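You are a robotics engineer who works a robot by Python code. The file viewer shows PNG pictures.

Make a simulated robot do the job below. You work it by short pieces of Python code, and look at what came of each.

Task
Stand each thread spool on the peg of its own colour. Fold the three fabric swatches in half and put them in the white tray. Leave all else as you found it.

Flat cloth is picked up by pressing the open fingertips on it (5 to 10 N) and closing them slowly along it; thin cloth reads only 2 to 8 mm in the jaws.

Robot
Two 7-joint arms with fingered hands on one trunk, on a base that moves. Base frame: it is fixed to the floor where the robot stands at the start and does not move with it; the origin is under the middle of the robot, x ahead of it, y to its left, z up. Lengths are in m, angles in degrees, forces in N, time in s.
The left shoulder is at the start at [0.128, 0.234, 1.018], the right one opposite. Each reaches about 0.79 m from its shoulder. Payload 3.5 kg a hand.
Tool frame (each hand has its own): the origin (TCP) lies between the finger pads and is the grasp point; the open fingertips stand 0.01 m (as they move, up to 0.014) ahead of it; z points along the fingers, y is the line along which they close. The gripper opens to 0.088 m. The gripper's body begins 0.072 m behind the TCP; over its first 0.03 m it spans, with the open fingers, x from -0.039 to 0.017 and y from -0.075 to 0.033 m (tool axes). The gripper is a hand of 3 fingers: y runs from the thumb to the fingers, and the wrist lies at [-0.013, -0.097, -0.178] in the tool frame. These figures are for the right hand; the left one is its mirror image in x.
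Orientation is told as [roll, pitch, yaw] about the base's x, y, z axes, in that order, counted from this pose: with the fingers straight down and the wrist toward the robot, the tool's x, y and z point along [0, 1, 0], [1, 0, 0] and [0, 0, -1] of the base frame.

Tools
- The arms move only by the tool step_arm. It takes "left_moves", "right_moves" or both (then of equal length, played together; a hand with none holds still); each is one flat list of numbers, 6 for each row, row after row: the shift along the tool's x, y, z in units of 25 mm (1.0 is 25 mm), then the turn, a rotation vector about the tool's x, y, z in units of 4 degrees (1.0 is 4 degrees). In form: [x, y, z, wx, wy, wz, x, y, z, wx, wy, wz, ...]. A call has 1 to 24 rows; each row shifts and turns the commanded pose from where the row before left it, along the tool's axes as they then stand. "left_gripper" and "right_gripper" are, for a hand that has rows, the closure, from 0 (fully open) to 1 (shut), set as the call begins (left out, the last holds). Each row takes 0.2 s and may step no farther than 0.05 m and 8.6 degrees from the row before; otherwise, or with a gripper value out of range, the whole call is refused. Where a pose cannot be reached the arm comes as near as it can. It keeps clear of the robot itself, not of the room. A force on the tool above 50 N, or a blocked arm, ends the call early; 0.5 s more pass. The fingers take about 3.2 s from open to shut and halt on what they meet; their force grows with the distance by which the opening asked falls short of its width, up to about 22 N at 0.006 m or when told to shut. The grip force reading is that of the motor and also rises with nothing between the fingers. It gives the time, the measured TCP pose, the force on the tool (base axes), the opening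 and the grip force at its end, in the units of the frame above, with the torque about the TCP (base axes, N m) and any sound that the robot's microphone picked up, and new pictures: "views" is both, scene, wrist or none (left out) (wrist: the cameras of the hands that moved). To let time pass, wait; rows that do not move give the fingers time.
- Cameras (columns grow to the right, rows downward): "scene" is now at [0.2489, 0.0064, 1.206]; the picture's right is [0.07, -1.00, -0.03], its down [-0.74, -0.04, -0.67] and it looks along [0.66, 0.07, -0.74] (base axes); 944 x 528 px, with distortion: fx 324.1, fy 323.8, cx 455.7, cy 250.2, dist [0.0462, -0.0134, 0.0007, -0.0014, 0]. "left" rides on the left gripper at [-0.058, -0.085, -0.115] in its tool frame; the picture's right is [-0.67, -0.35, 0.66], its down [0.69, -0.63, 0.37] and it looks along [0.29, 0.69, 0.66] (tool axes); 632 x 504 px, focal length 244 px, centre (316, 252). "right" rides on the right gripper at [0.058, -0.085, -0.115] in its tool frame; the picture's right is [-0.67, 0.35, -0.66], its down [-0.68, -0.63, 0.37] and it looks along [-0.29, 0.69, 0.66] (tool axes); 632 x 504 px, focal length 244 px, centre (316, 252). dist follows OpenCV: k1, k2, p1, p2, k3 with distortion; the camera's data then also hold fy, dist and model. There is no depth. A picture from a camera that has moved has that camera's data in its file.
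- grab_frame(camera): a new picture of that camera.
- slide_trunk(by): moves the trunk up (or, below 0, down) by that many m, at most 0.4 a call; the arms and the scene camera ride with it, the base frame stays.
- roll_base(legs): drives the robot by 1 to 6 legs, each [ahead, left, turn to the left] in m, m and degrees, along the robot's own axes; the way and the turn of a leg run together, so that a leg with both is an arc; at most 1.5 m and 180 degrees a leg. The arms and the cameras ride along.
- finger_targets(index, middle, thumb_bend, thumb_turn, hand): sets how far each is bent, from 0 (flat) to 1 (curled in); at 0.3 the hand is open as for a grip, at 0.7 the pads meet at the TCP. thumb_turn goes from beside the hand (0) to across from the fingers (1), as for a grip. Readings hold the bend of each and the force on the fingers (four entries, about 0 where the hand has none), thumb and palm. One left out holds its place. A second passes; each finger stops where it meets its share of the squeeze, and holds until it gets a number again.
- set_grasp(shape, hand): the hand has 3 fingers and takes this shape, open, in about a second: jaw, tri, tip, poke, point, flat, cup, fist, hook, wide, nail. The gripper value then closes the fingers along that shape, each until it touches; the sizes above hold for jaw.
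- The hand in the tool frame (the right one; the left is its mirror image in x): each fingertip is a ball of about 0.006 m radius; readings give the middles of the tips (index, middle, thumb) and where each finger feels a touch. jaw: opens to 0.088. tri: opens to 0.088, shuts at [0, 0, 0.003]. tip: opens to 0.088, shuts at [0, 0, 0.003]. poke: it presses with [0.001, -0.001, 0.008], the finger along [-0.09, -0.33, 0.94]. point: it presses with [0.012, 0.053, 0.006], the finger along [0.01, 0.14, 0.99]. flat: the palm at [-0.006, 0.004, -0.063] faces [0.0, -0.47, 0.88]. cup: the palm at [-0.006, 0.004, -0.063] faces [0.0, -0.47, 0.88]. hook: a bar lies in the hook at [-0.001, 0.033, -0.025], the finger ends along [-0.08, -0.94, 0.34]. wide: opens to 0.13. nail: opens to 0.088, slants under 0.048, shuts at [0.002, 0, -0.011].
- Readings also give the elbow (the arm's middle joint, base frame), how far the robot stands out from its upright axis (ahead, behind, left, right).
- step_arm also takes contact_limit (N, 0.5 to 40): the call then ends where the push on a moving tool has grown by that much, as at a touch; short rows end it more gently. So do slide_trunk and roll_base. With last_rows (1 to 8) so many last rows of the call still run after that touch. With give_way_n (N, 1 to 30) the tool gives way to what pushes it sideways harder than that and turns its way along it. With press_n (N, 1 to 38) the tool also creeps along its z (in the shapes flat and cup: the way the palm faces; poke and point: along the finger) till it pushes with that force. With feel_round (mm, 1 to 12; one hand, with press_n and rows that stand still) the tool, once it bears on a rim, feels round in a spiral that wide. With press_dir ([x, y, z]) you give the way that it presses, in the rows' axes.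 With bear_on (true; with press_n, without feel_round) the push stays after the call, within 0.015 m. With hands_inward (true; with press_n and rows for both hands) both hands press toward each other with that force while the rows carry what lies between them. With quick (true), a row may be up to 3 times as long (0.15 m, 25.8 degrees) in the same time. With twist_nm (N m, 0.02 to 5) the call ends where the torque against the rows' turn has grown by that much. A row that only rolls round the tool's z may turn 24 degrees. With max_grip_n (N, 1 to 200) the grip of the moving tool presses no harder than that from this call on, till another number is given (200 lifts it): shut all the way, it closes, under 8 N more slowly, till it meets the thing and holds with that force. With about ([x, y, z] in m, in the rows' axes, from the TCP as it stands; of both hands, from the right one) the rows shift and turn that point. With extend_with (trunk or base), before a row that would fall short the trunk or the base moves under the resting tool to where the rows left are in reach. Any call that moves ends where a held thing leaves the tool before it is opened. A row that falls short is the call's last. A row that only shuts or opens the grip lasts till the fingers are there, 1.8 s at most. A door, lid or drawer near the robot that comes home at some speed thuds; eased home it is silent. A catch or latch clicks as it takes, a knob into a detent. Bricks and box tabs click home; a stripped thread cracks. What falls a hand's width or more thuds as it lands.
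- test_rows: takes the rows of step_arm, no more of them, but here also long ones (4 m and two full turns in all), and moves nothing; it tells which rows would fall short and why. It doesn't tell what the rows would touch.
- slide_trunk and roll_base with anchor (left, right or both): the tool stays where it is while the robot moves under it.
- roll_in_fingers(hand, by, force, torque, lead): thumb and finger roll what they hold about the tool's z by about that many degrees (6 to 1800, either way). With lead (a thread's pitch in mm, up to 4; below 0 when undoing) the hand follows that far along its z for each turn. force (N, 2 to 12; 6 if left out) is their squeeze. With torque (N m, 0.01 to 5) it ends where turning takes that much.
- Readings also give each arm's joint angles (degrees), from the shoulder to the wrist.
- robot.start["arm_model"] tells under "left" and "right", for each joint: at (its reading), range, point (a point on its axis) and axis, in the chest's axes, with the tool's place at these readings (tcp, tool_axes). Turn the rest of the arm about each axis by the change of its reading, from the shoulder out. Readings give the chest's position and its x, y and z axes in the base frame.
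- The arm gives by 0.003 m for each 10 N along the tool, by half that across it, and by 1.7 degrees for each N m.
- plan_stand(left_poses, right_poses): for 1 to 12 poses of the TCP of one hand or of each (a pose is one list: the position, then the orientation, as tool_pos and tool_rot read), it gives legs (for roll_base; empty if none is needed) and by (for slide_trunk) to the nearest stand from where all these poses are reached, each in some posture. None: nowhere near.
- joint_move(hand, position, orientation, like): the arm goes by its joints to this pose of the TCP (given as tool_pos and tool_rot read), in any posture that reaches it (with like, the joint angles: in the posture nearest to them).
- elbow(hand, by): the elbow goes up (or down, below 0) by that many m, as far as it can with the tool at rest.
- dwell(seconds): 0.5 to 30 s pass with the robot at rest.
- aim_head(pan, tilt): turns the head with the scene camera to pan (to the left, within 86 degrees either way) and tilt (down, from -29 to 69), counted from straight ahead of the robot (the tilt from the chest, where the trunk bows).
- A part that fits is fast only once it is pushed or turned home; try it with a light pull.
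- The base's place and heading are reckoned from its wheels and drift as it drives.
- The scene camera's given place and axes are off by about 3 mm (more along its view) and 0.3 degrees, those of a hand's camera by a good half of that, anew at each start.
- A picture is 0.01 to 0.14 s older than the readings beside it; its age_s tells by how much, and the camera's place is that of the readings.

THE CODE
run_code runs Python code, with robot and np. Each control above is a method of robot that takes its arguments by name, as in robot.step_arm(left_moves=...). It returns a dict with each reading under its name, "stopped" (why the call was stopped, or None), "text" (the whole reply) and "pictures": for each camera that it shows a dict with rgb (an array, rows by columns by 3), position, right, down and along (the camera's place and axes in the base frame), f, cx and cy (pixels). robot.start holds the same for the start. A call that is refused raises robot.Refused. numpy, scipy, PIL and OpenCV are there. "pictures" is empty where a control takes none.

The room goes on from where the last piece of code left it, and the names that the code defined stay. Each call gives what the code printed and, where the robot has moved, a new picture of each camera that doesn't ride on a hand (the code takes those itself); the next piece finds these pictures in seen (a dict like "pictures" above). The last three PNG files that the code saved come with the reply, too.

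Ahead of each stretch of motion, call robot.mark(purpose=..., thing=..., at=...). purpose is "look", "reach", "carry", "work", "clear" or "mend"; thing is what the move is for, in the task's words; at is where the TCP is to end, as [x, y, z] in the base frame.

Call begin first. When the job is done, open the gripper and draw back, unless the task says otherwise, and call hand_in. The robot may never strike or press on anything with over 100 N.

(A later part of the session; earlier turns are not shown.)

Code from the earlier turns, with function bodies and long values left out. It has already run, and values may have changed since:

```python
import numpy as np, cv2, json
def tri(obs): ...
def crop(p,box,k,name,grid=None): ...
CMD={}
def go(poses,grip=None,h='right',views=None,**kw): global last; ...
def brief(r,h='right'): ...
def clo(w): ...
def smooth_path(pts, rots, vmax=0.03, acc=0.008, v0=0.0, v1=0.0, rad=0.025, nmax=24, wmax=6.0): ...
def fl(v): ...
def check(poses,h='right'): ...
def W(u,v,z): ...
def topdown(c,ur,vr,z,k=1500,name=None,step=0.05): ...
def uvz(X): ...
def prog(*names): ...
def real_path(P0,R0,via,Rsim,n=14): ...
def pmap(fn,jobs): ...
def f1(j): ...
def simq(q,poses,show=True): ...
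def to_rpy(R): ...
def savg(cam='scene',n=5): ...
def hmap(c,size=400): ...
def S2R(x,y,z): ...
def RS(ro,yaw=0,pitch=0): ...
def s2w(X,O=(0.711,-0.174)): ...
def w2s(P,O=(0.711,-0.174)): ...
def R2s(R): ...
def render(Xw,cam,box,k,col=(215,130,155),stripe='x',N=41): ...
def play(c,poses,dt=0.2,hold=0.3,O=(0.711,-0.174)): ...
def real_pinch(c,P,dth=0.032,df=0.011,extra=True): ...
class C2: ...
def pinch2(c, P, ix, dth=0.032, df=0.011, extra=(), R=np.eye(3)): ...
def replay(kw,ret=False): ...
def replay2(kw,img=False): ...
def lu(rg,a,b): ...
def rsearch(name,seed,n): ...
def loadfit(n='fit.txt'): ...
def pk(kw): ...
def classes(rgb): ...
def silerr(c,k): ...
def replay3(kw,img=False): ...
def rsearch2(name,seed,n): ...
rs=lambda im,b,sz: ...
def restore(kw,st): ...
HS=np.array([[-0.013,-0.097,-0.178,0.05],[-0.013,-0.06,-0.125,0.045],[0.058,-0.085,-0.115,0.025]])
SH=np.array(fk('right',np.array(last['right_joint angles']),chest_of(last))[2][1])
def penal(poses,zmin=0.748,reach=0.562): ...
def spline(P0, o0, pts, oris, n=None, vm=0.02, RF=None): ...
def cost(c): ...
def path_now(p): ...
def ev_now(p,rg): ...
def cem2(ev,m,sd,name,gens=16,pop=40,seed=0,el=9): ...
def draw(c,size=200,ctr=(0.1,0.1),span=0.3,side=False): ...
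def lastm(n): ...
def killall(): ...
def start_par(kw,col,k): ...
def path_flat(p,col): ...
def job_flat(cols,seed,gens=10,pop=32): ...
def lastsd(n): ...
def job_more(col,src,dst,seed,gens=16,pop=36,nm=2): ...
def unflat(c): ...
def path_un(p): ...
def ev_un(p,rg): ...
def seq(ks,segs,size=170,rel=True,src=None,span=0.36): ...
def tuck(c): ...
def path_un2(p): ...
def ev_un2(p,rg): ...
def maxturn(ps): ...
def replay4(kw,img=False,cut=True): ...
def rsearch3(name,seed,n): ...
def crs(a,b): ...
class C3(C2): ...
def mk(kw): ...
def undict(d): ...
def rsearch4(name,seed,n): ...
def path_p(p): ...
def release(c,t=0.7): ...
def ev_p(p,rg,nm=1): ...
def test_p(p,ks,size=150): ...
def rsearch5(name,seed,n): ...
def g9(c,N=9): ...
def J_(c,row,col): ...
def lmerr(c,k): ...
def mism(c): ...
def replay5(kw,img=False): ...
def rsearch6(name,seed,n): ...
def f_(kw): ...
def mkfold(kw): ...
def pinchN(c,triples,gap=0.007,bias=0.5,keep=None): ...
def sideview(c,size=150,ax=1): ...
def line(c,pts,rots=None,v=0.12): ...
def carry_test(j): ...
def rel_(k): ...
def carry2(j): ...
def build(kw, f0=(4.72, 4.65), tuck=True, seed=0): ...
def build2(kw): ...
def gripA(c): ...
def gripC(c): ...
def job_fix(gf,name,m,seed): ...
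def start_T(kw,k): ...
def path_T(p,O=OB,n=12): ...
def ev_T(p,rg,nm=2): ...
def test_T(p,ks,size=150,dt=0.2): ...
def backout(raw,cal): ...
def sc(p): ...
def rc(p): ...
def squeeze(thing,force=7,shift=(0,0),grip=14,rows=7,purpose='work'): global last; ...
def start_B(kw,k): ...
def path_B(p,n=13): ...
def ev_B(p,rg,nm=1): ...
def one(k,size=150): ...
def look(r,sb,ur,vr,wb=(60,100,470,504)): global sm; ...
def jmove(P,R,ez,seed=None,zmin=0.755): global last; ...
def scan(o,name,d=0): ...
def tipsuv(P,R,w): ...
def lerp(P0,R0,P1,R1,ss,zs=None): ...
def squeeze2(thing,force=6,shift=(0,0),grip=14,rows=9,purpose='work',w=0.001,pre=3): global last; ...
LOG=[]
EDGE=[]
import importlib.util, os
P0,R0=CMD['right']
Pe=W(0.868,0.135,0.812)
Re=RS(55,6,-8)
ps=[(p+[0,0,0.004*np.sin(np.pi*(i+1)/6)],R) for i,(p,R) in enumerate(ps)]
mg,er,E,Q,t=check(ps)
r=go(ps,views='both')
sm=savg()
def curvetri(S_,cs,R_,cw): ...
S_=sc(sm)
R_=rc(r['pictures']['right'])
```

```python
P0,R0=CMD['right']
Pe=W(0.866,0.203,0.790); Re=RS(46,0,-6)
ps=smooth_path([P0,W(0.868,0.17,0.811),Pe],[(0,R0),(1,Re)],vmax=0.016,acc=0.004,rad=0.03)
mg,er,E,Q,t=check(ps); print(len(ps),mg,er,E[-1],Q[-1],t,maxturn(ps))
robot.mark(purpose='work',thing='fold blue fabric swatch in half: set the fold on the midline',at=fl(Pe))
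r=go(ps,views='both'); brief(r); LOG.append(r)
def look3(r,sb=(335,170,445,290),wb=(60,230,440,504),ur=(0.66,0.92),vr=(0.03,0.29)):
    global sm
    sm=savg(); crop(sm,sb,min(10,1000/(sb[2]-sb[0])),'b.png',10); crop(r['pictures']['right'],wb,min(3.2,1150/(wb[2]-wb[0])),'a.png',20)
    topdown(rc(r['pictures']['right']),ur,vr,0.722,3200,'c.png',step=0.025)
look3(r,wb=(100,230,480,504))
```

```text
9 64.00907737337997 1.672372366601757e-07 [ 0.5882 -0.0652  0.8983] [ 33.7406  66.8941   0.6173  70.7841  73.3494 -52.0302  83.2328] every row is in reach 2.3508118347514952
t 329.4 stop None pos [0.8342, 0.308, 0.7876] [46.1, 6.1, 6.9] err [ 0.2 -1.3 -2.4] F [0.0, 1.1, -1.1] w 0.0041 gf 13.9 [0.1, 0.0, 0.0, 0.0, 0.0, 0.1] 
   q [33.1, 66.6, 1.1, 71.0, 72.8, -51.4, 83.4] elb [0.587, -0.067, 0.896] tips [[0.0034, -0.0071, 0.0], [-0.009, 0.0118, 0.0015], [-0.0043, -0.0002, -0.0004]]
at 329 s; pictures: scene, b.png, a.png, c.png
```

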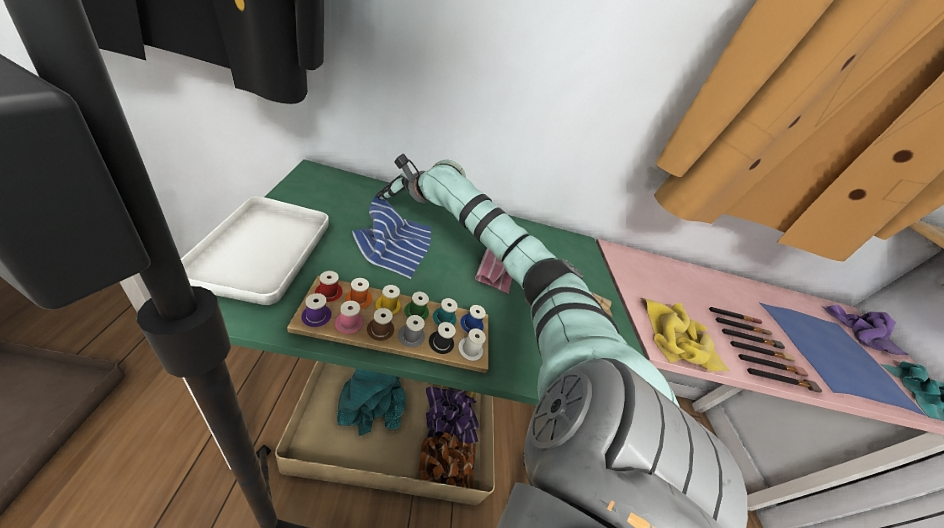

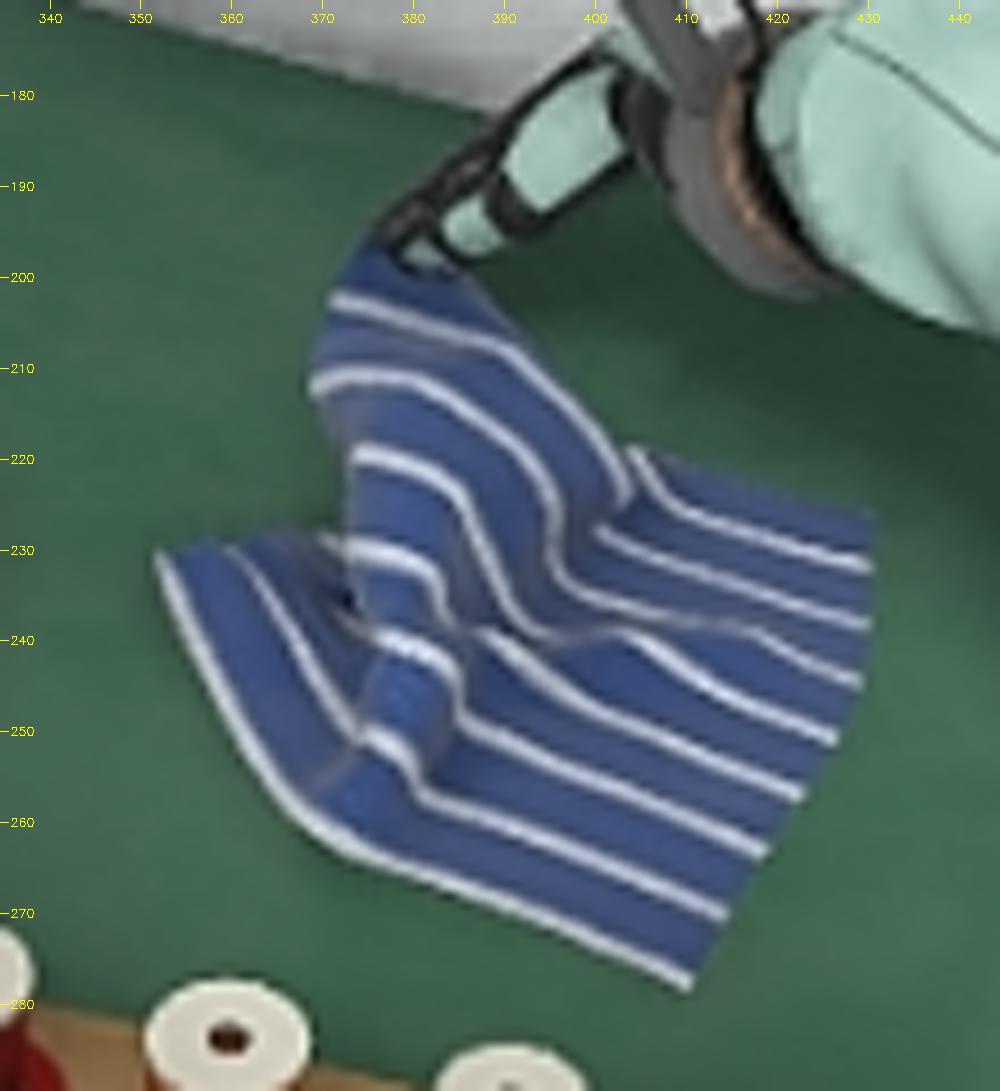

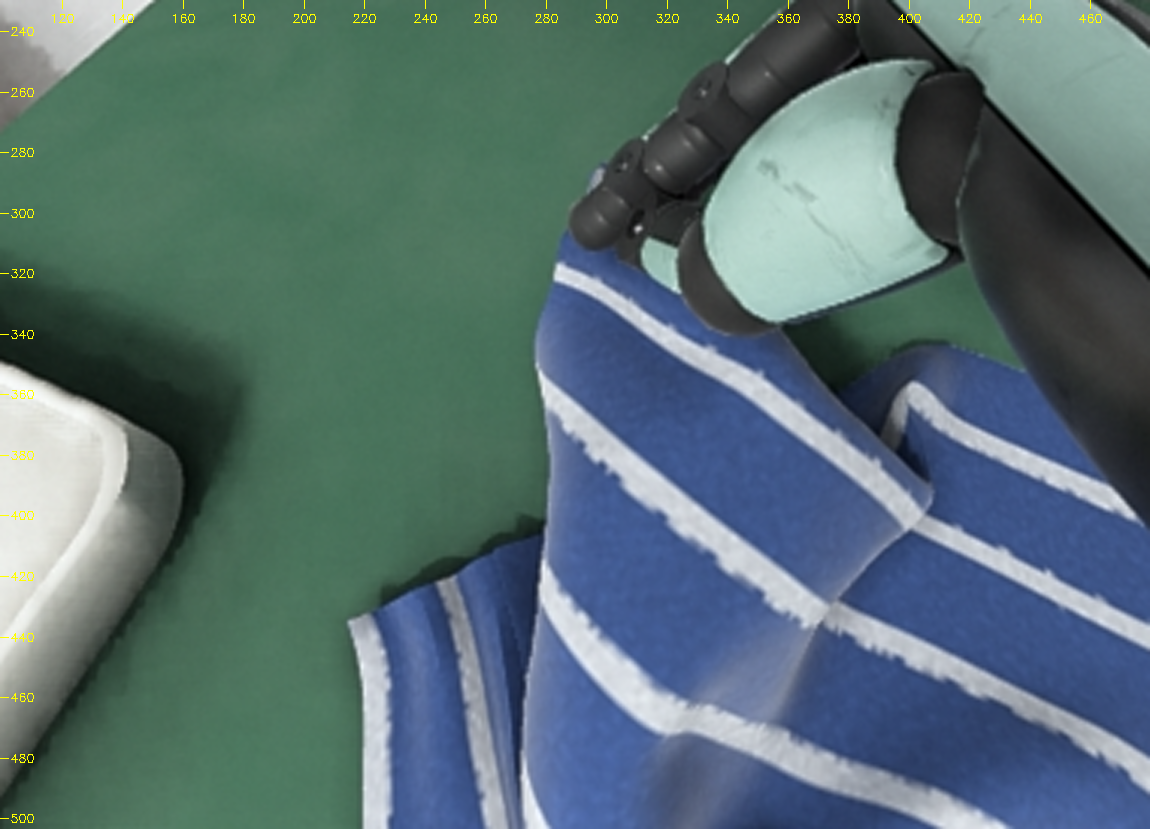

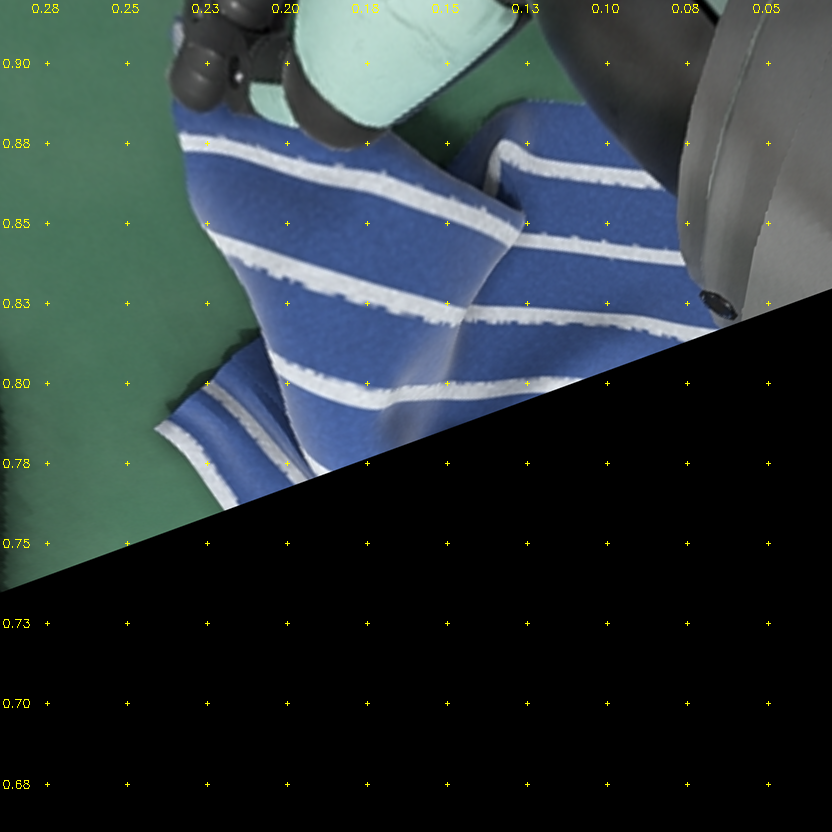

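```python
P0,R0=CMD['right']
Pe=W(0.856,0.238,0.782); Re=RS(42,-4,-6)
ps=lerp(P0,R0,Pe,Re,[0.1,0.3,0.55,0.78,0.94,1.0])
mg,er,E,Q,t=check(ps); print(len(ps),mg,er,E[-1],Q[-1],t,maxturn(ps))
robot.mark(purpose='work',thing='fold blue fabric swatch in half: pull out the pleat',at=fl(Pe))
r=go(ps,views='both'); brief(r); LOG.append(r)
look3(r,wb=(140,230,520,504))
```

```text
6 64.47565693251568 6.856610186333428e-08 [ 0.5884 -0.031   0.8978] [ 41.8711  64.3347  -4.4682  66.4757  73.5751 -56.0655  79.0787] every row is in reach 1.4861544767653594
t 330.9 stop None pos [0.8198, 0.3417, 0.7795] [42.0, 6.0, 11.1] err [ 0.1 -1.1 -2.5] F [0.7, -0.1, 0.3] w 0.0041 gf 13.9 [0.0, 0.0, 0.0, 0.0, 0.0, 0.0] 
   q [41.3, 64.1, -4.2, 66.6, 73.2, -55.5, 78.9] elb [0.587, -0.033, 0.896] tips [[0.0034, -0.0071, 0.0], [-0.009, 0.0118, 0.0015], [-0.0043, -0.0002, -0.0004]]
at 331 s; pictures: scene, b.png, a.png, c.png
```

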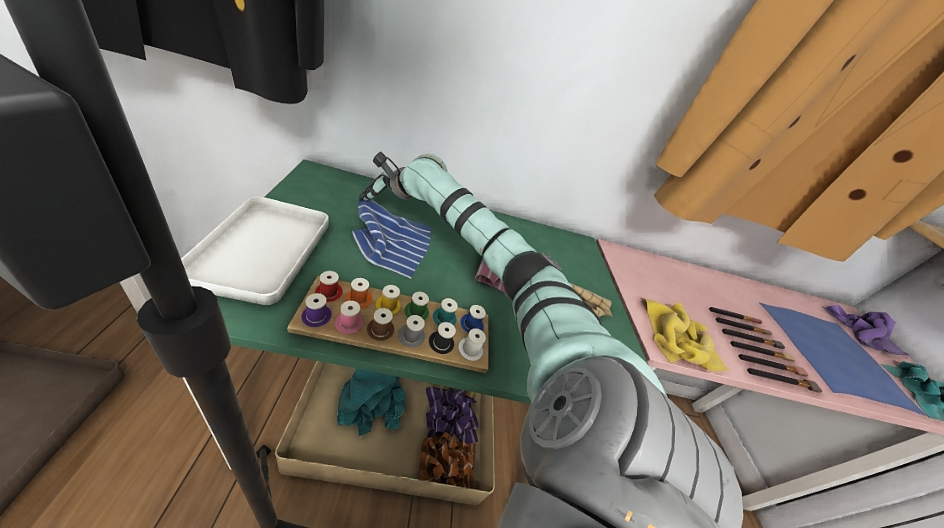

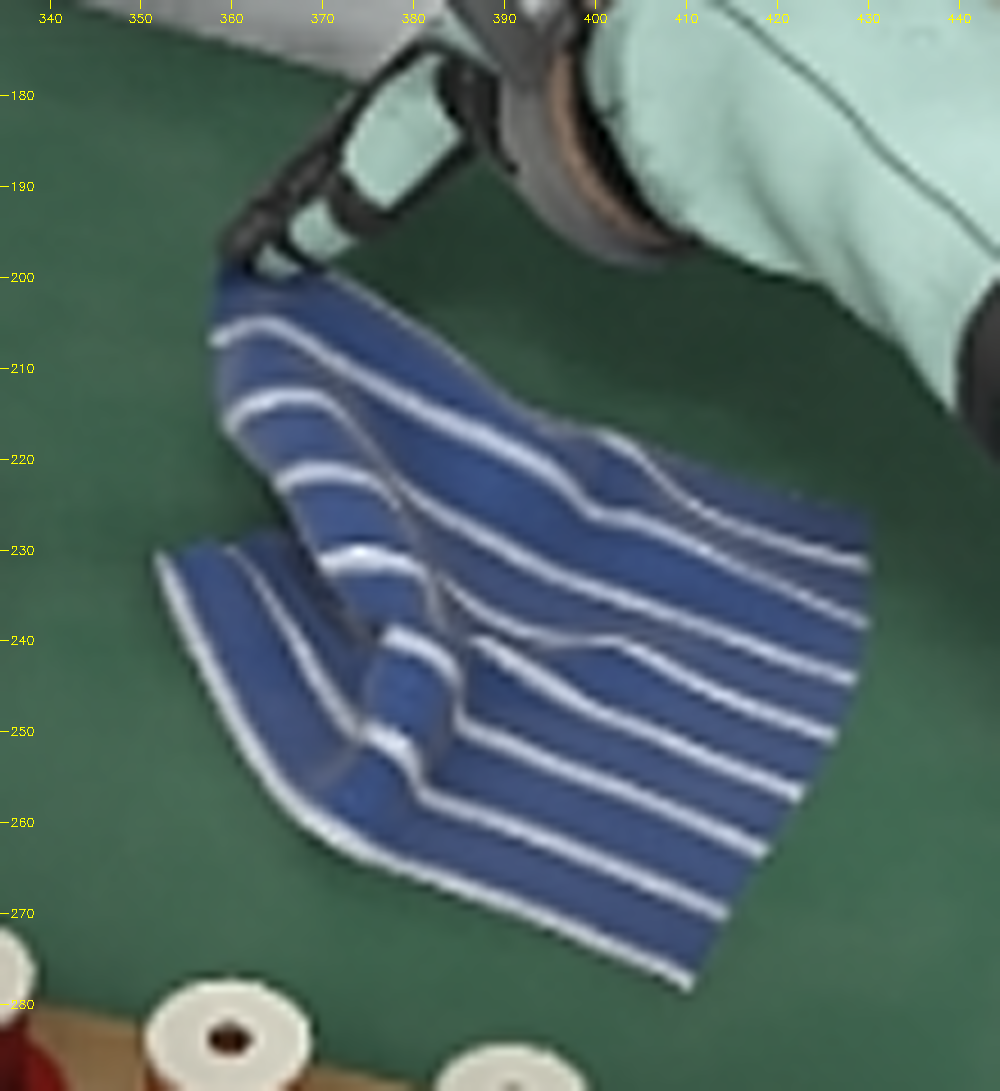

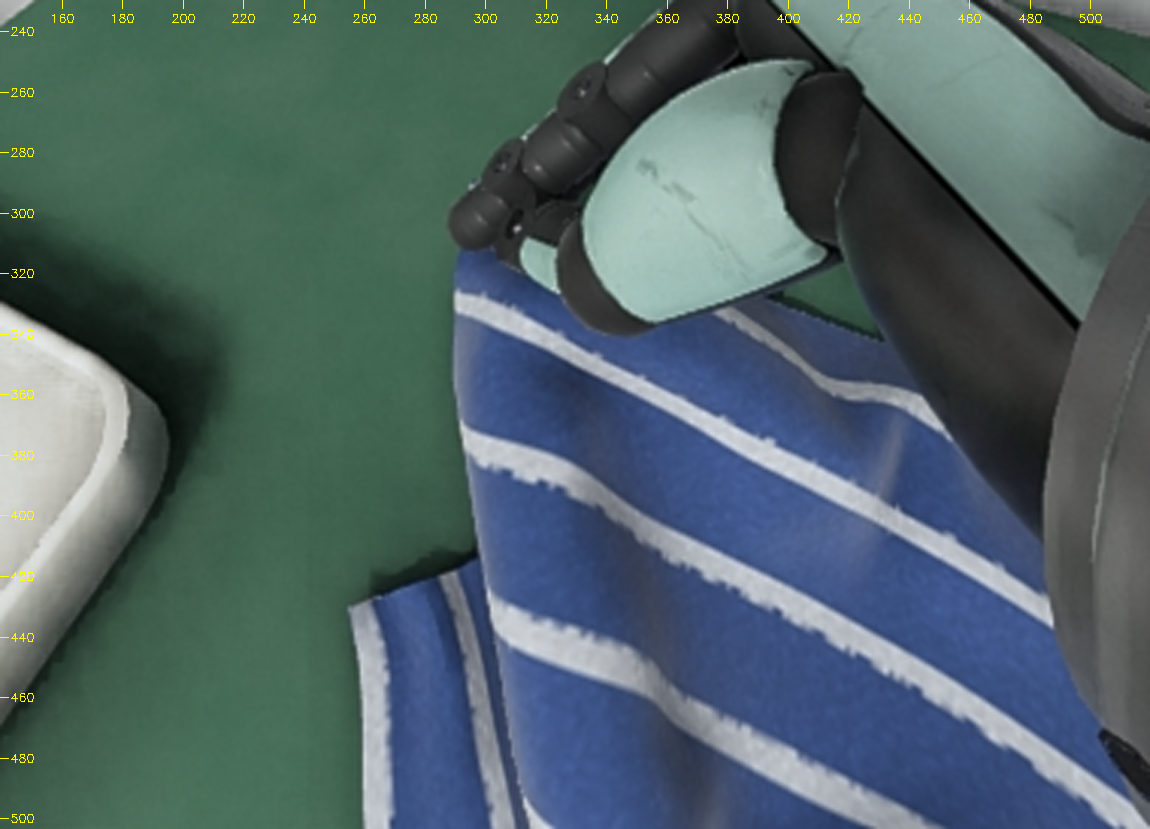

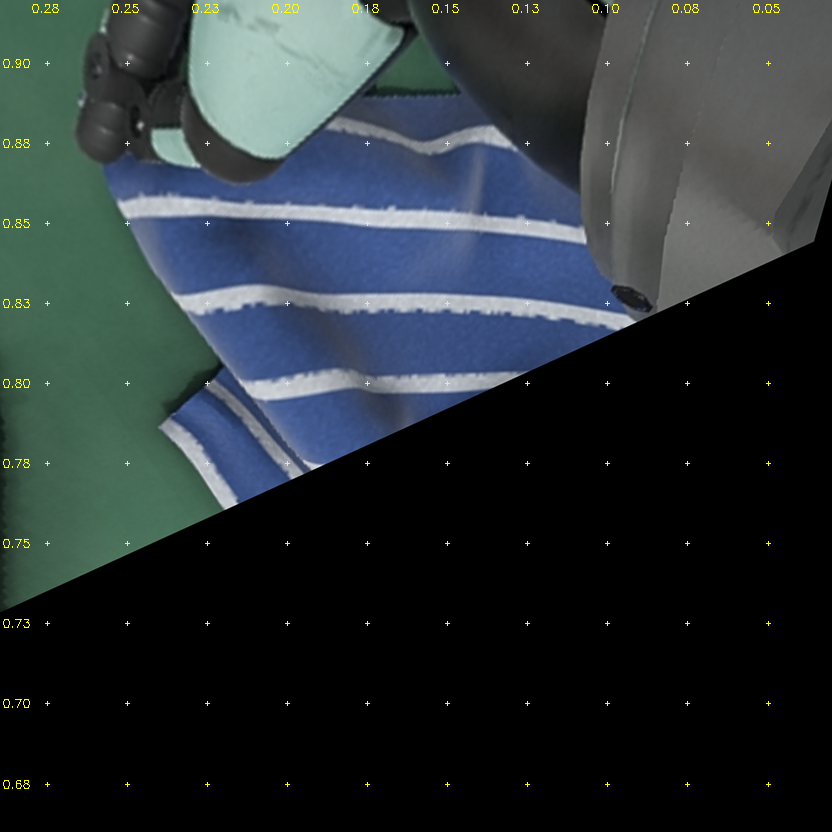

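```python
P0,R0=CMD['right']
off=np.array([-0.005,0.004,0.007])
H=[(0.860,0.208,0.795),(0.860,0.166,0.807),(0.861,0.128,0.792),(0.862,0.110,0.771)]
pts=[P0]+[W(*(np.array(h)+off)) for h in H]; Pe=pts[-1]; Re=RS(62,8,-8)
ps=smooth_path(pts,[(0,R0),(0.7,RS(62,5,-8)),(1,Re)],vmax=0.014,acc=0.003,rad=0.02)
mg,er,E,Q,t=check(ps); print(len(ps),mg,er,E[-1],Q[-1],t,maxturn(ps),E[:,2].min())
```

```text
15 60.685430322670854 1.950685274808818e-07 [ 0.5514 -0.1563  0.8646] [  8.2069  61.2391  19.2308  83.2107  67.9007 -35.1961  89.8142] every row is in reach 3.1478877628049107 0.8646326062637628
at 331 s; pictures: scene
```

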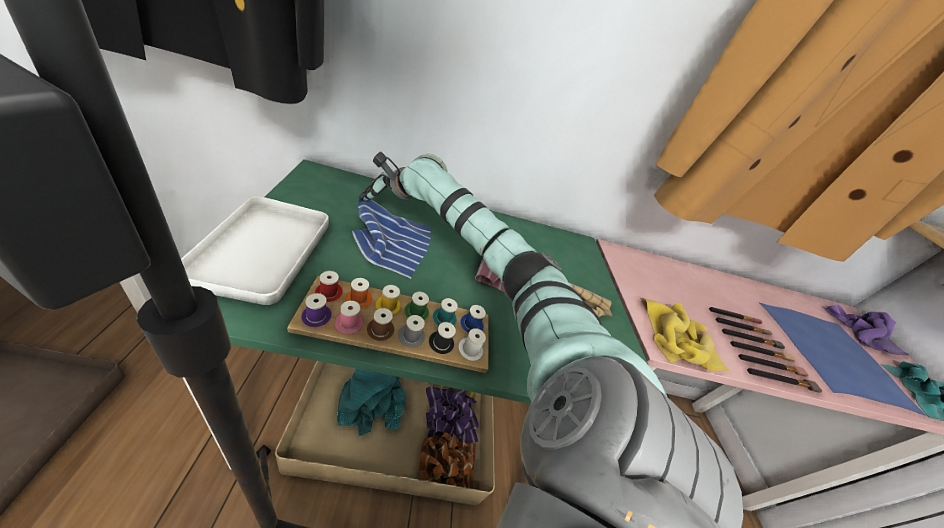

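```python
print(penal(ps))
robot.mark(purpose='work',thing='fold blue fabric swatch in half',at=fl(Pe))
r=go(ps,views='both'); brief(r); LOG.append(r)
look3(r,wb=(60,230,440,504))
```

```text
0
t 334.2 stop None pos [0.8354, 0.219, 0.7758] [62.1, 8.2, -0.5] err [-0.7 -0.9 -2.2] F [0.9, 0.5, -0.4] w 0.0036 gf 14.4 [0.0, 0.0, 0.0, 0.0, 0.0, 0.1] 
   q [8.2, 61.1, 19.1, 82.9, 68.8, -34.5, 88.5] elb [0.551, -0.157, 0.864] tips [[0.0034, -0.0071, 0.0], [-0.0086, 0.0115, 0.0012], [-0.0043, -0.0002, -0.0004]]
at 334 s; pictures: scene, b.png, a.png, c.png
```

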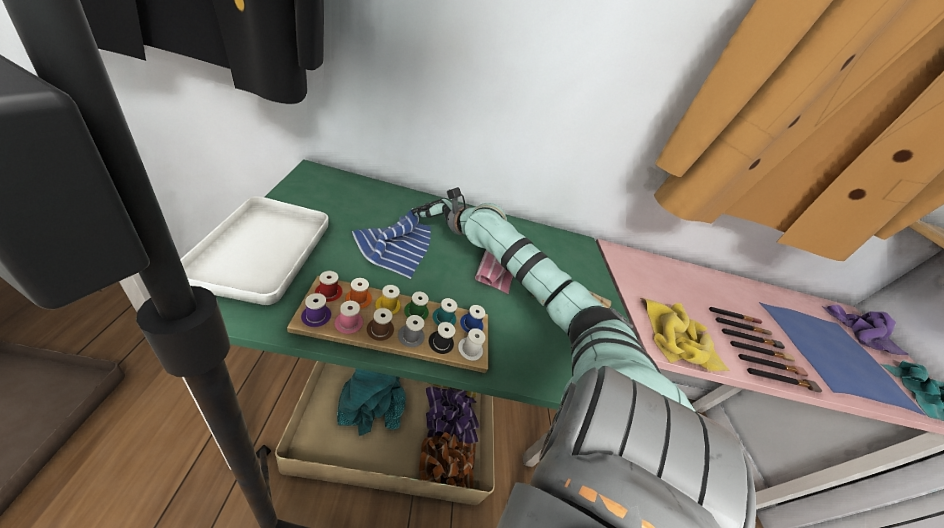

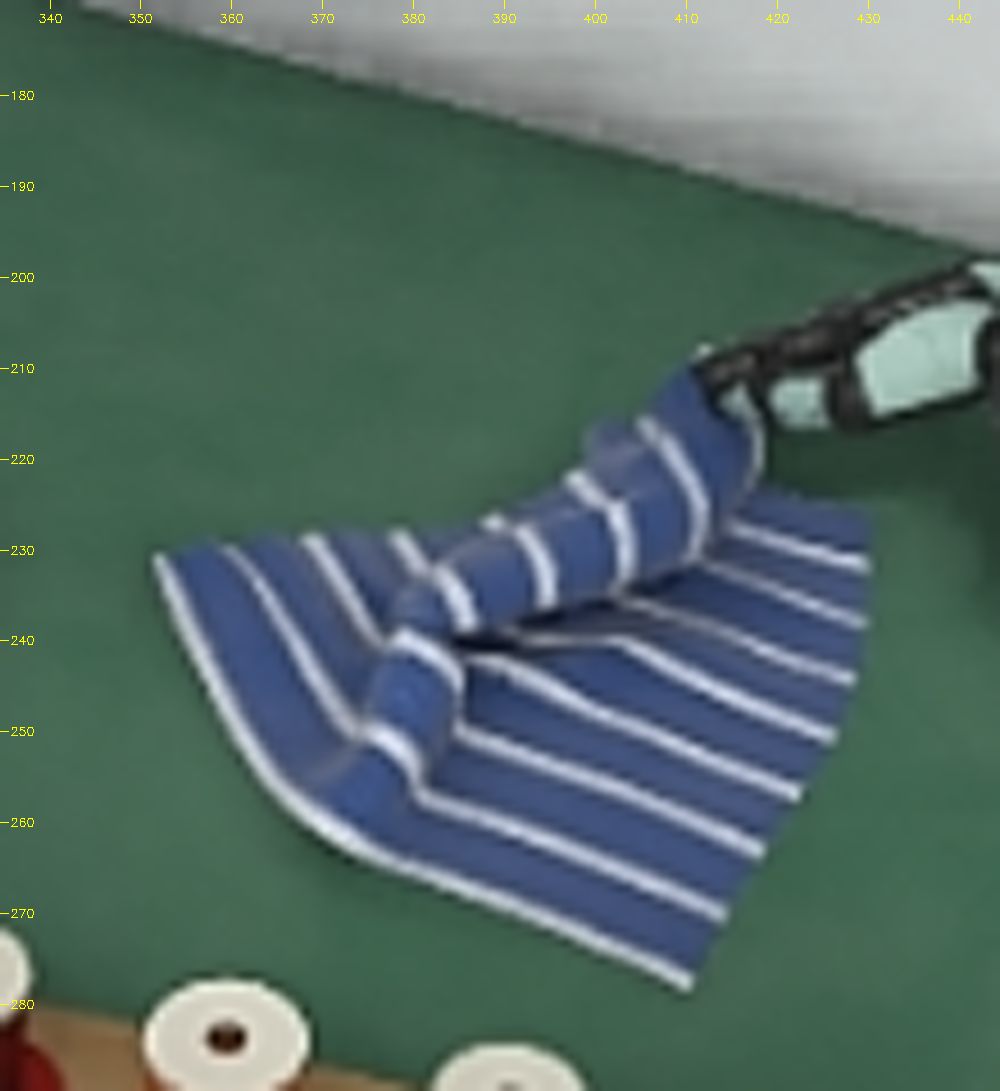

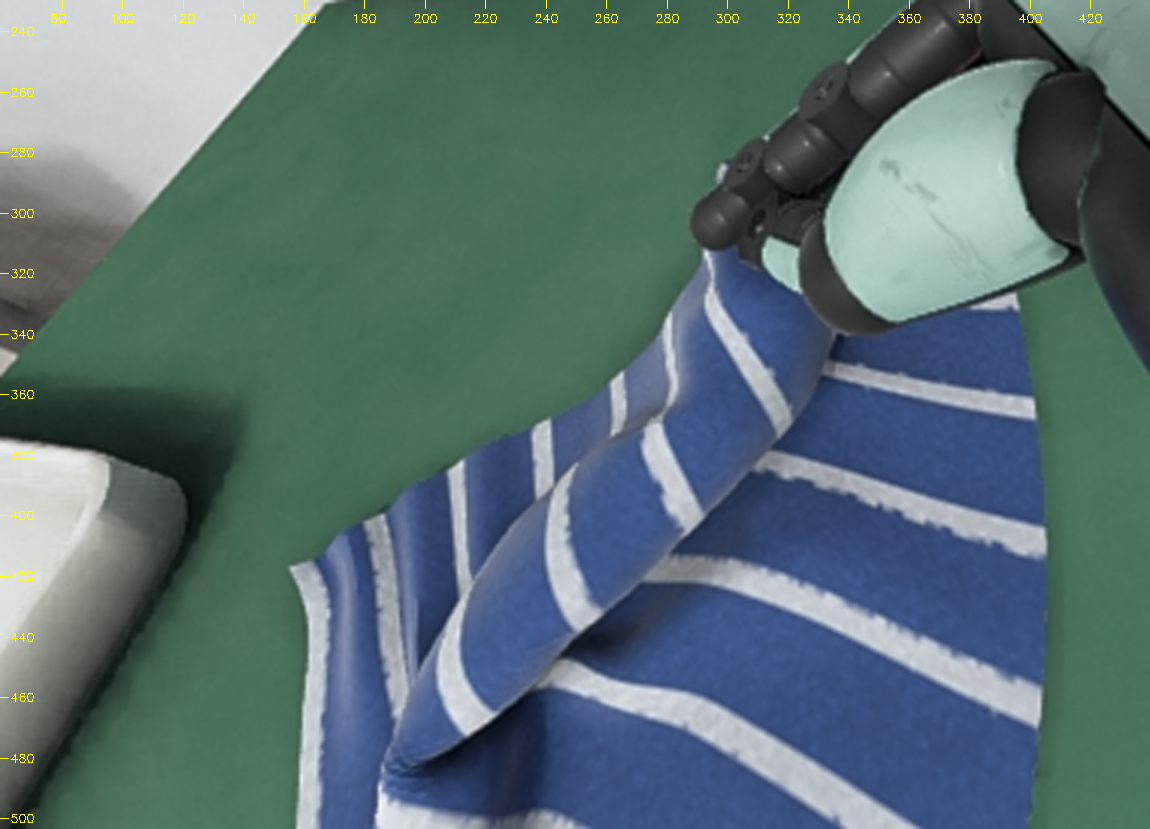

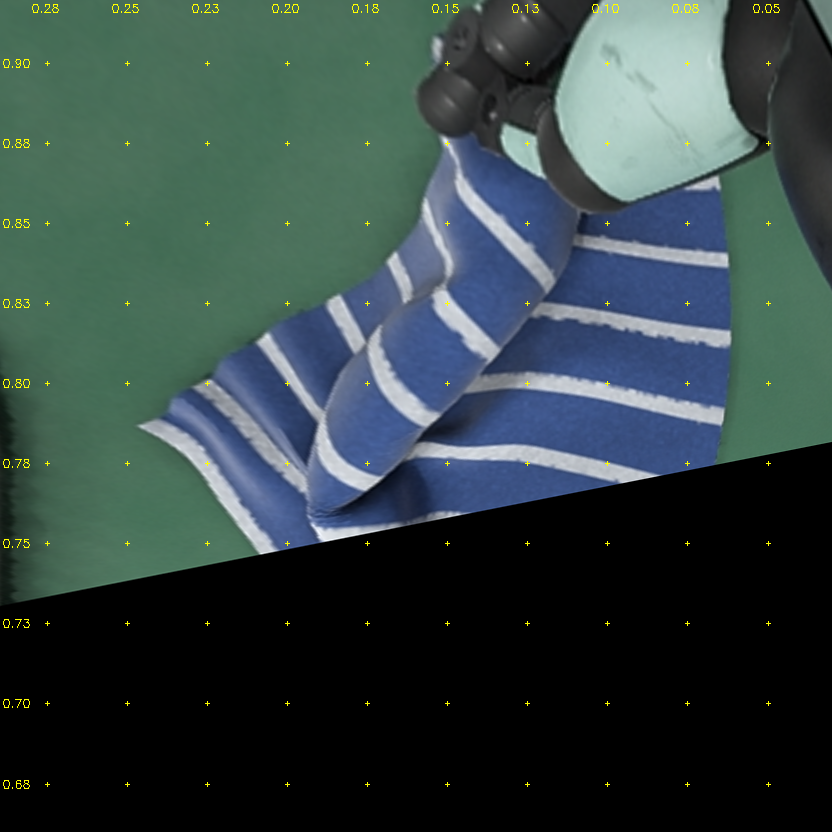

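```python
P0,R0=CMD['right']
Pe=W(0.864,0.088,0.759); Re=RS(60,10,-9)
ps=lerp(P0,R0,Pe,Re,[0.12,0.38,0.68,0.9,1.0],[0.08,0.3,0.6,0.86,1.0])
mg,er,E,Q,t=check(ps); print(len(ps),mg,er,E[-1],Q[-1],t,maxturn(ps),E[:,2].min(),penal(ps))
S_=Pe+HS[:,:3]@Re.T; print(np.round([np.r_[uvz(s),rad] for s,rad in zip(S_,HS[:,3])],3))
assert penal(ps)<=0.0 and E[:,2].min()>0.84
robot.mark(purpose='work',thing='fold blue fabric swatch in half',at=fl(Pe))
r=go(ps,views='both'); brief(r); LOG.append(r)
look3(r,wb=(60,230,440,504))
```

```text
5 61.003869561509546 1.8934353571200453e-07 [ 0.5489 -0.1653  0.8665] [  6.0135  61.4563  19.6657  80.9611  69.9174 -34.6698  87.6408] every row is in reach 0.8387620878492154 0.8650530763736564 0
[[ 0.754 -0.056  0.851  0.05 ]
 [ 0.794 -0.016  0.819  0.045]
 [ 0.786  0.03   0.879  0.025]]
t 335.6 stop None pos [0.8462, 0.1937, 0.7566] [60.1, 8.9, -2.6] err [-0.1 -1.2 -2.4] F [-1.6, 0.5, 0.4] w 0.0034 gf 13.9 [0.1, 0.0, 0.0, 0.0, 0.0, 0.1] 
   q [5.8, 61.2, 19.5, 80.6, 70.5, -33.5, 86.1] elb [0.547, -0.166, 0.865] tips [[0.0034, -0.0071, 0.0], [-0.0086, 0.0115, 0.0012], [-0.004, 0.0001, -0.0006]]
at 336 s; pictures: scene, b.png, a.png, c.png
```

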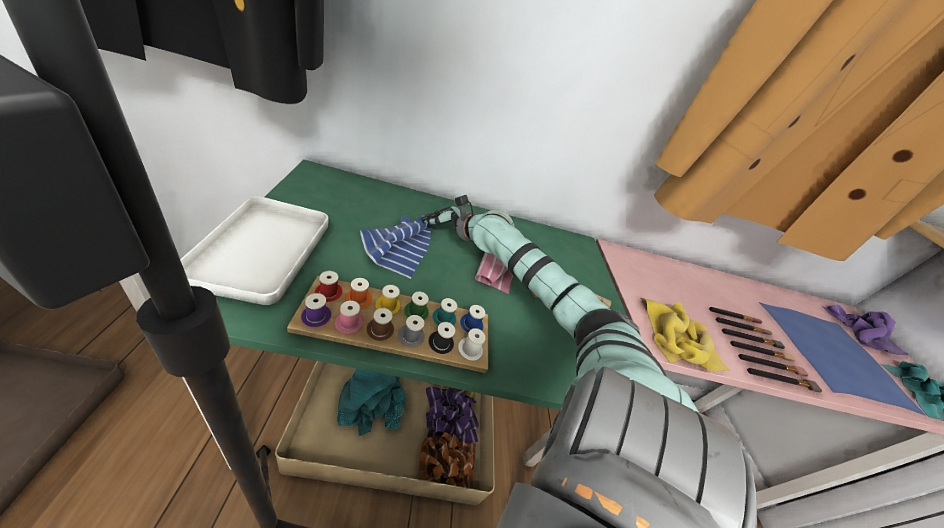

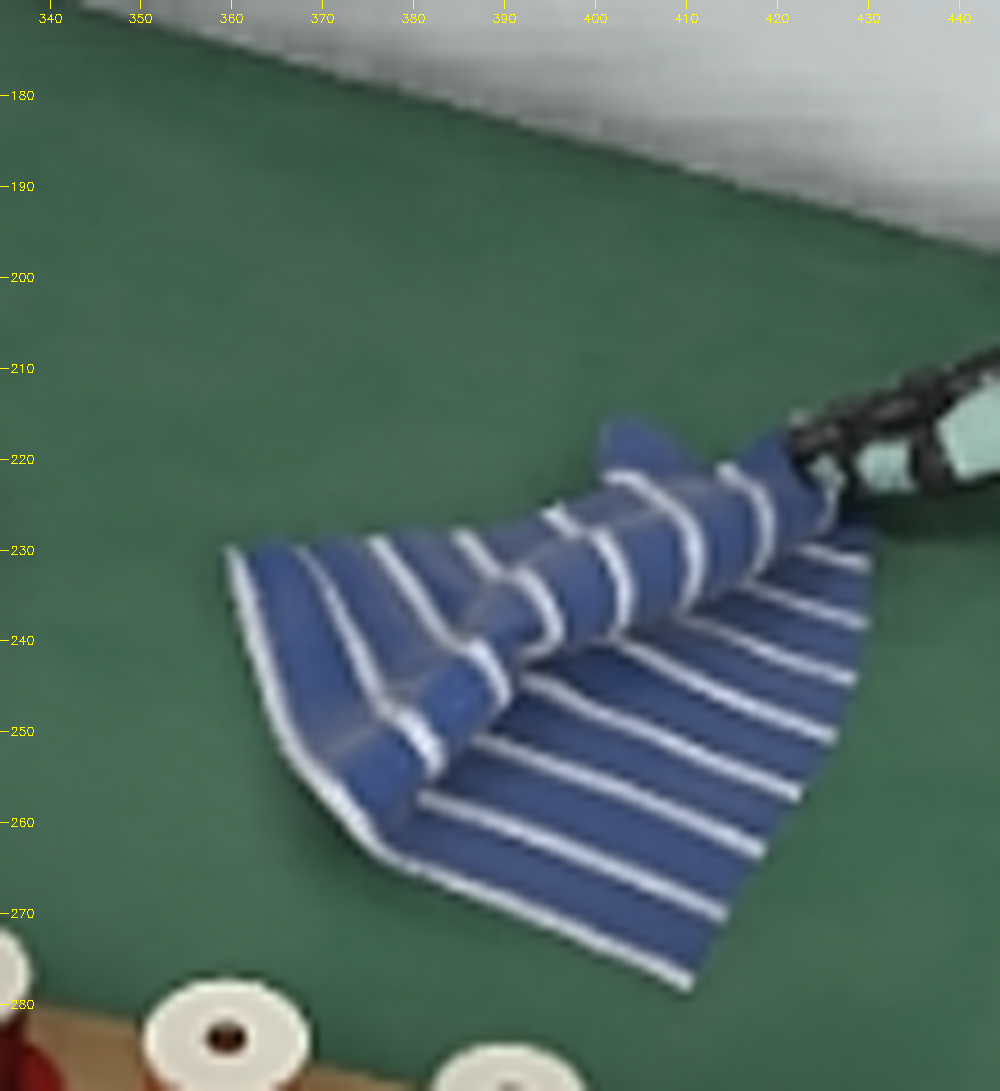

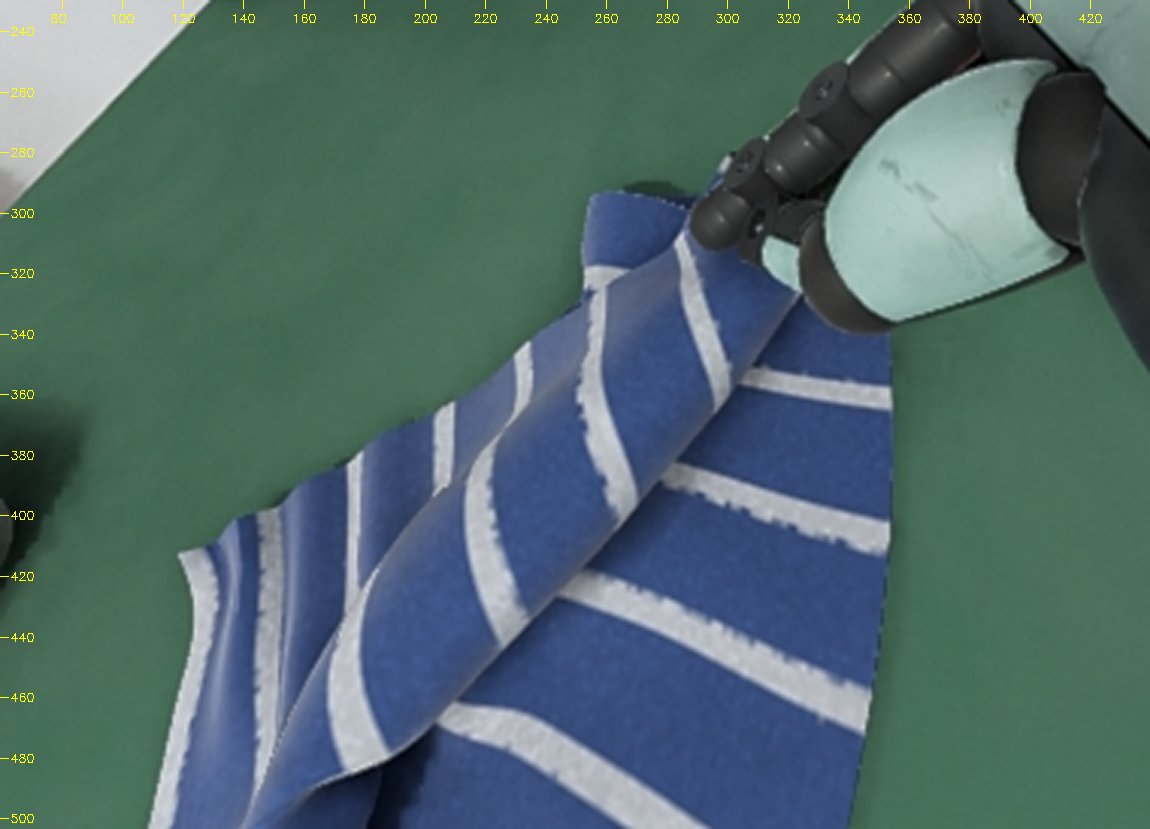

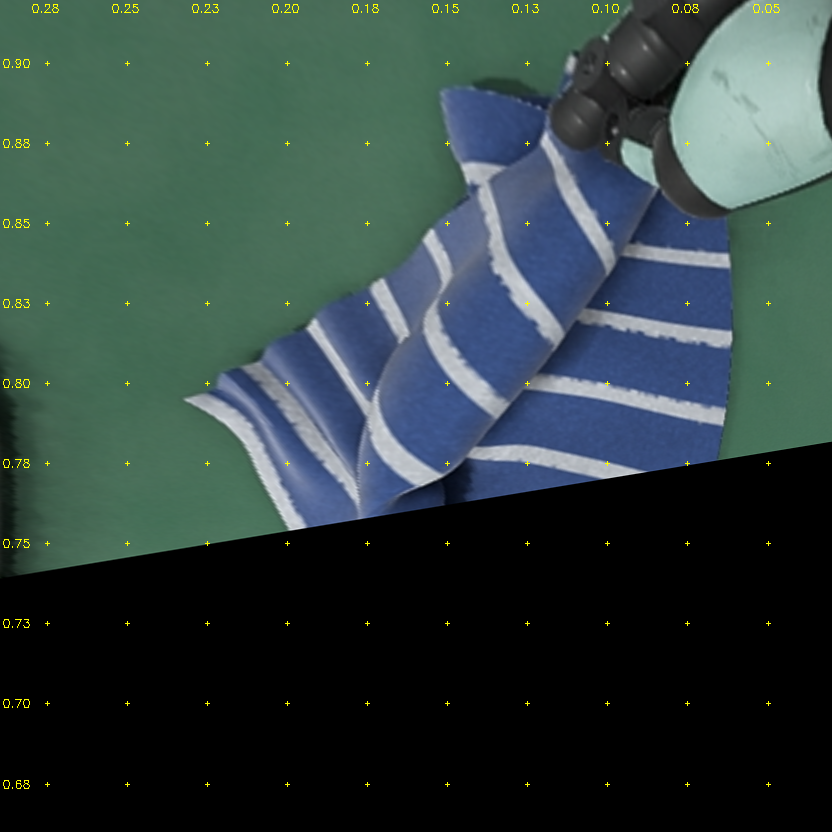

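```python
S_=sc(sm); R_=rc(r['pictures']['right'])
for a,b in [((360,230),(120,413)),((367.5,230),(148,399)),((375.5,229),(177,380)),((385,228.5),(207,364)),((395,226),(232,344)),((402,215.8),(255,294))]:
    X,e=tri([(S_,np.array(a)),(R_,np.array(b))]); print(np.round(uvz(X),3),e)
P0,R0=CMD['right']
for ro,yw,pi in [(0,30,0),(10,40,0),(15,45,0),(20,50,0),(25,54,0),(20,50,-5),(20,50,5),(30,54,0)]:
    Pd=W(0.803,0.198,0.733); Rd=RS(ro,yw,pi)
    ps=smooth_path([P0,W(0.86,0.085,0.79),W(0.81,0.19,0.785),Pd],[(0,R0),(0.15,R0),(0.85,Rd),(1,Rd)],vmax=0.02,acc=0.005,wmax=7)
    mg,er,E,Q,t=check(ps); wr=Pd+Rd@np.array([-0.013,-0.097,-0.178])
    print(ro,yw,pi,len(ps),round(mg,1),round(er,4),E[-1].round(3),Q[-1].round(0),t[:60],round(np.linalg.norm(wr-SH),3),[t_.round(3) for t_ in tipsuv(Pd,Rd,0.042)])
```

```text
[0.795 0.222 0.728] [array([-0.1, -0.2]), array([0.5, 0.6])]
[0.805 0.208 0.724] [array([-0.1, -0.2]), array([0.4, 0.5])]
[0.819 0.193 0.722] [array([-0.1, -0.2]), array([0.5, 0.6])]
[0.832 0.173 0.72 ] [array([-0.1, -0.3]), array([0.6, 0.7])]
[0.845 0.153 0.725] [array([-0.2, -0.5]), array([1.1, 1.2])]
[0.885 0.144 0.731] [array([-0.1, -0.3]), array([0.6, 0.8])]
0 30 0 19 36.1 0.0 [0.576 0.051 0.906] [  60.   57.  -27.   66.   68. -121.  135.] every row is in reach 0.544 [array([0.828, 0.189, 0.73 ]), array([0.822, 0.177, 0.73 ]), array([0.78 , 0.212, 0.731])]
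10 40 0 17 22.0 0.0 [0.573 0.039 0.89 ] [  55.   56.  -21.   71.   64. -123.  149.] every row is in reach 0.531 [array([0.827, 0.185, 0.731]), array([0.818, 0.174, 0.728]), array([0.782, 0.216, 0.731])]
15 45 0 16 15.3 0.0 [0.568 0.036 0.878] [  53.   54.  -18.   73.   61. -125.  156.] every row is in reach 0.525 [array([0.826, 0.183, 0.731]), array([0.816, 0.173, 0.728]), array([0.784, 0.218, 0.731])]
20 50 0 16 9.7 0.0 [0.56  0.036 0.863] [  51.   51.  -14.   75.   56. -126.  162.] every row is in reach 0.52 [array([0.824, 0.181, 0.732]), array([0.815, 0.172, 0.727]), array([0.786, 0.219, 0.731])]
25 54 0 16 5.9 0.0 [0.55  0.037 0.848] [  49.   48.   -9.   76.   49. -127.  166.] every row is in reach 0.515 [array([0.823, 0.18 , 0.732]), array([0.813, 0.172, 0.726]), array([0.788, 0.22 , 0.731])]
20 50 -5 16 9.3 0.0 [0.567 0.027 0.871] [  51.   54.  -14.   75.   61. -123.  162.] every row is in reach 0.519 [array([0.824, 0.182, 0.73 ]), array([0.814, 0.173, 0.725]), array([0.786, 0.219, 0.734])]
20 50 5 17 10.4 0.0 [0.553 0.044 0.856] [  51.   49.  -13.   74.   50. -129.  162.] every row is in reach 0.522 [array([0.824, 0.181, 0.734]), array([0.815, 0.172, 0.73 ]), array([0.786, 0.219, 0.729])]
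30 54 0 15 6.6 0.0 [0.542 0.028 0.833] [  46.   45.   -6.   80.   42. -123.  165.] every row is in reach 0.504 [array([0.823, 0.18 , 0.733]), array([0.814, 0.172, 0.726]), array([0.788, 0.22 , 0.731])]
at 336 s; pictures: scene
```

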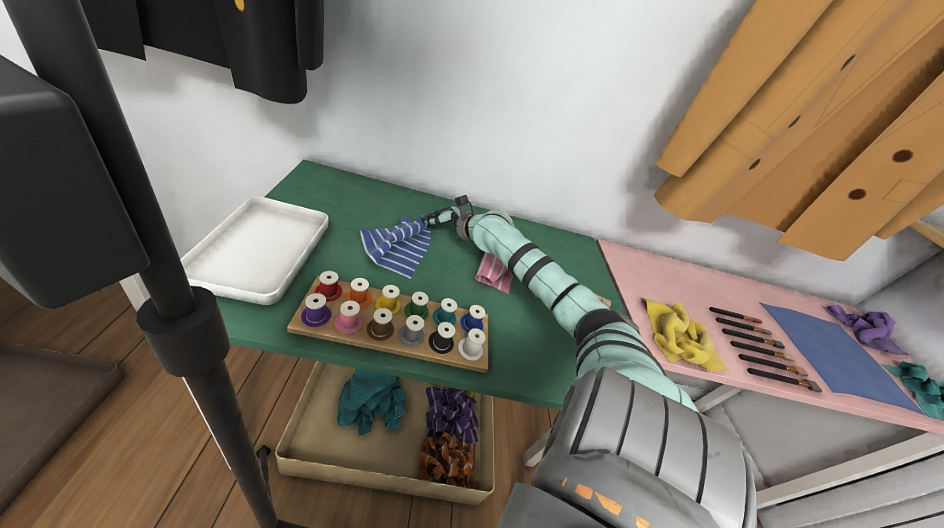

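```python
P0,R0=CMD['right']
Pd=W(0.806,0.190,0.772); Rd=RS(6,47,0)
ps=[(P0,R0)]*3+smooth_path([P0,W(0.864,0.070,0.775),W(0.855,0.09,0.80),W(0.82,0.165,0.795),Pd],[(0,R0),(0.12,R0),(1,Rd)],vmax=0.018,acc=0.004,wmax=7,nmax=21,rad=0.02)
mg,er,E,Q,t=check(ps); print(len(ps),mg,er,E[-1],Q[-1],t,maxturn(ps),E[:,2].min(),penal(ps))
assert penal(ps)<=0.001 and E[:,2].min()>0.84 and mg>8 and maxturn(ps)<8.5
robot.mark(purpose='clear',thing='blue fabric swatch far corner',at=fl(ps[8][0]))
r=go(ps[:9],grip=clo(0.042)); brief(r)
robot.mark(purpose='reach',thing='blue fabric swatch near corner',at=fl(Pd))
r=go(ps[9:],views='both'); brief(r); LOG.append(r)
look3(r,wb=(130,150,510,504))
```

```text
18 13.066339439093014 1.793659930855537e-07 [0.579  0.0573 0.9202] [  62.8511   58.3263  -25.0763   65.6059   77.4609 -136.4093  158.9337] every row is in reach 6.984921390957552 0.8665929502605865 0
t 338.7 stop None pos [0.8317, 0.2034, 0.7966] [45.4, 10.1, -13.4] err [ 0.2 -1.3 -1.9] F [1.3, 0.5, -0.2] w 0.0418 gf 0.0 [0.0, 0.0, 0.1, 0.0, 0.0, 0.0] 
   q [8.5, 69.8, 17.8, 91.4, 61.5, -63.5, 119.8] elb [0.571, -0.156, 0.905] tips [[0.0049, 0.0272, 0.0025], [-0.0088, 0.0275, 0.0034], [0.0004, -0.0282, 0.0026]]
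t 341.0 stop None pos [0.7763, 0.2882, 0.7704] [5.9, -0.1, -39.8] err [ 0.2 -0.7 -1.6] F [0.3, -1.2, 0.2] w 0.0418 gf 0.2 [0.0, 0.0, 0.0, 0.1, 0.0, 0.1] 
   q [61.4, 57.1, -21.8, 66.3, 75.3, -137.5, 158.4] elb [0.576, 0.057, 0.913] tips [[0.0049, 0.0272, 0.0025], [-0.0088, 0.0275, 0.0034], [0.0004, -0.0282, 0.0026]]
at 341 s; pictures: scene, b.png, a.png, c.png
```

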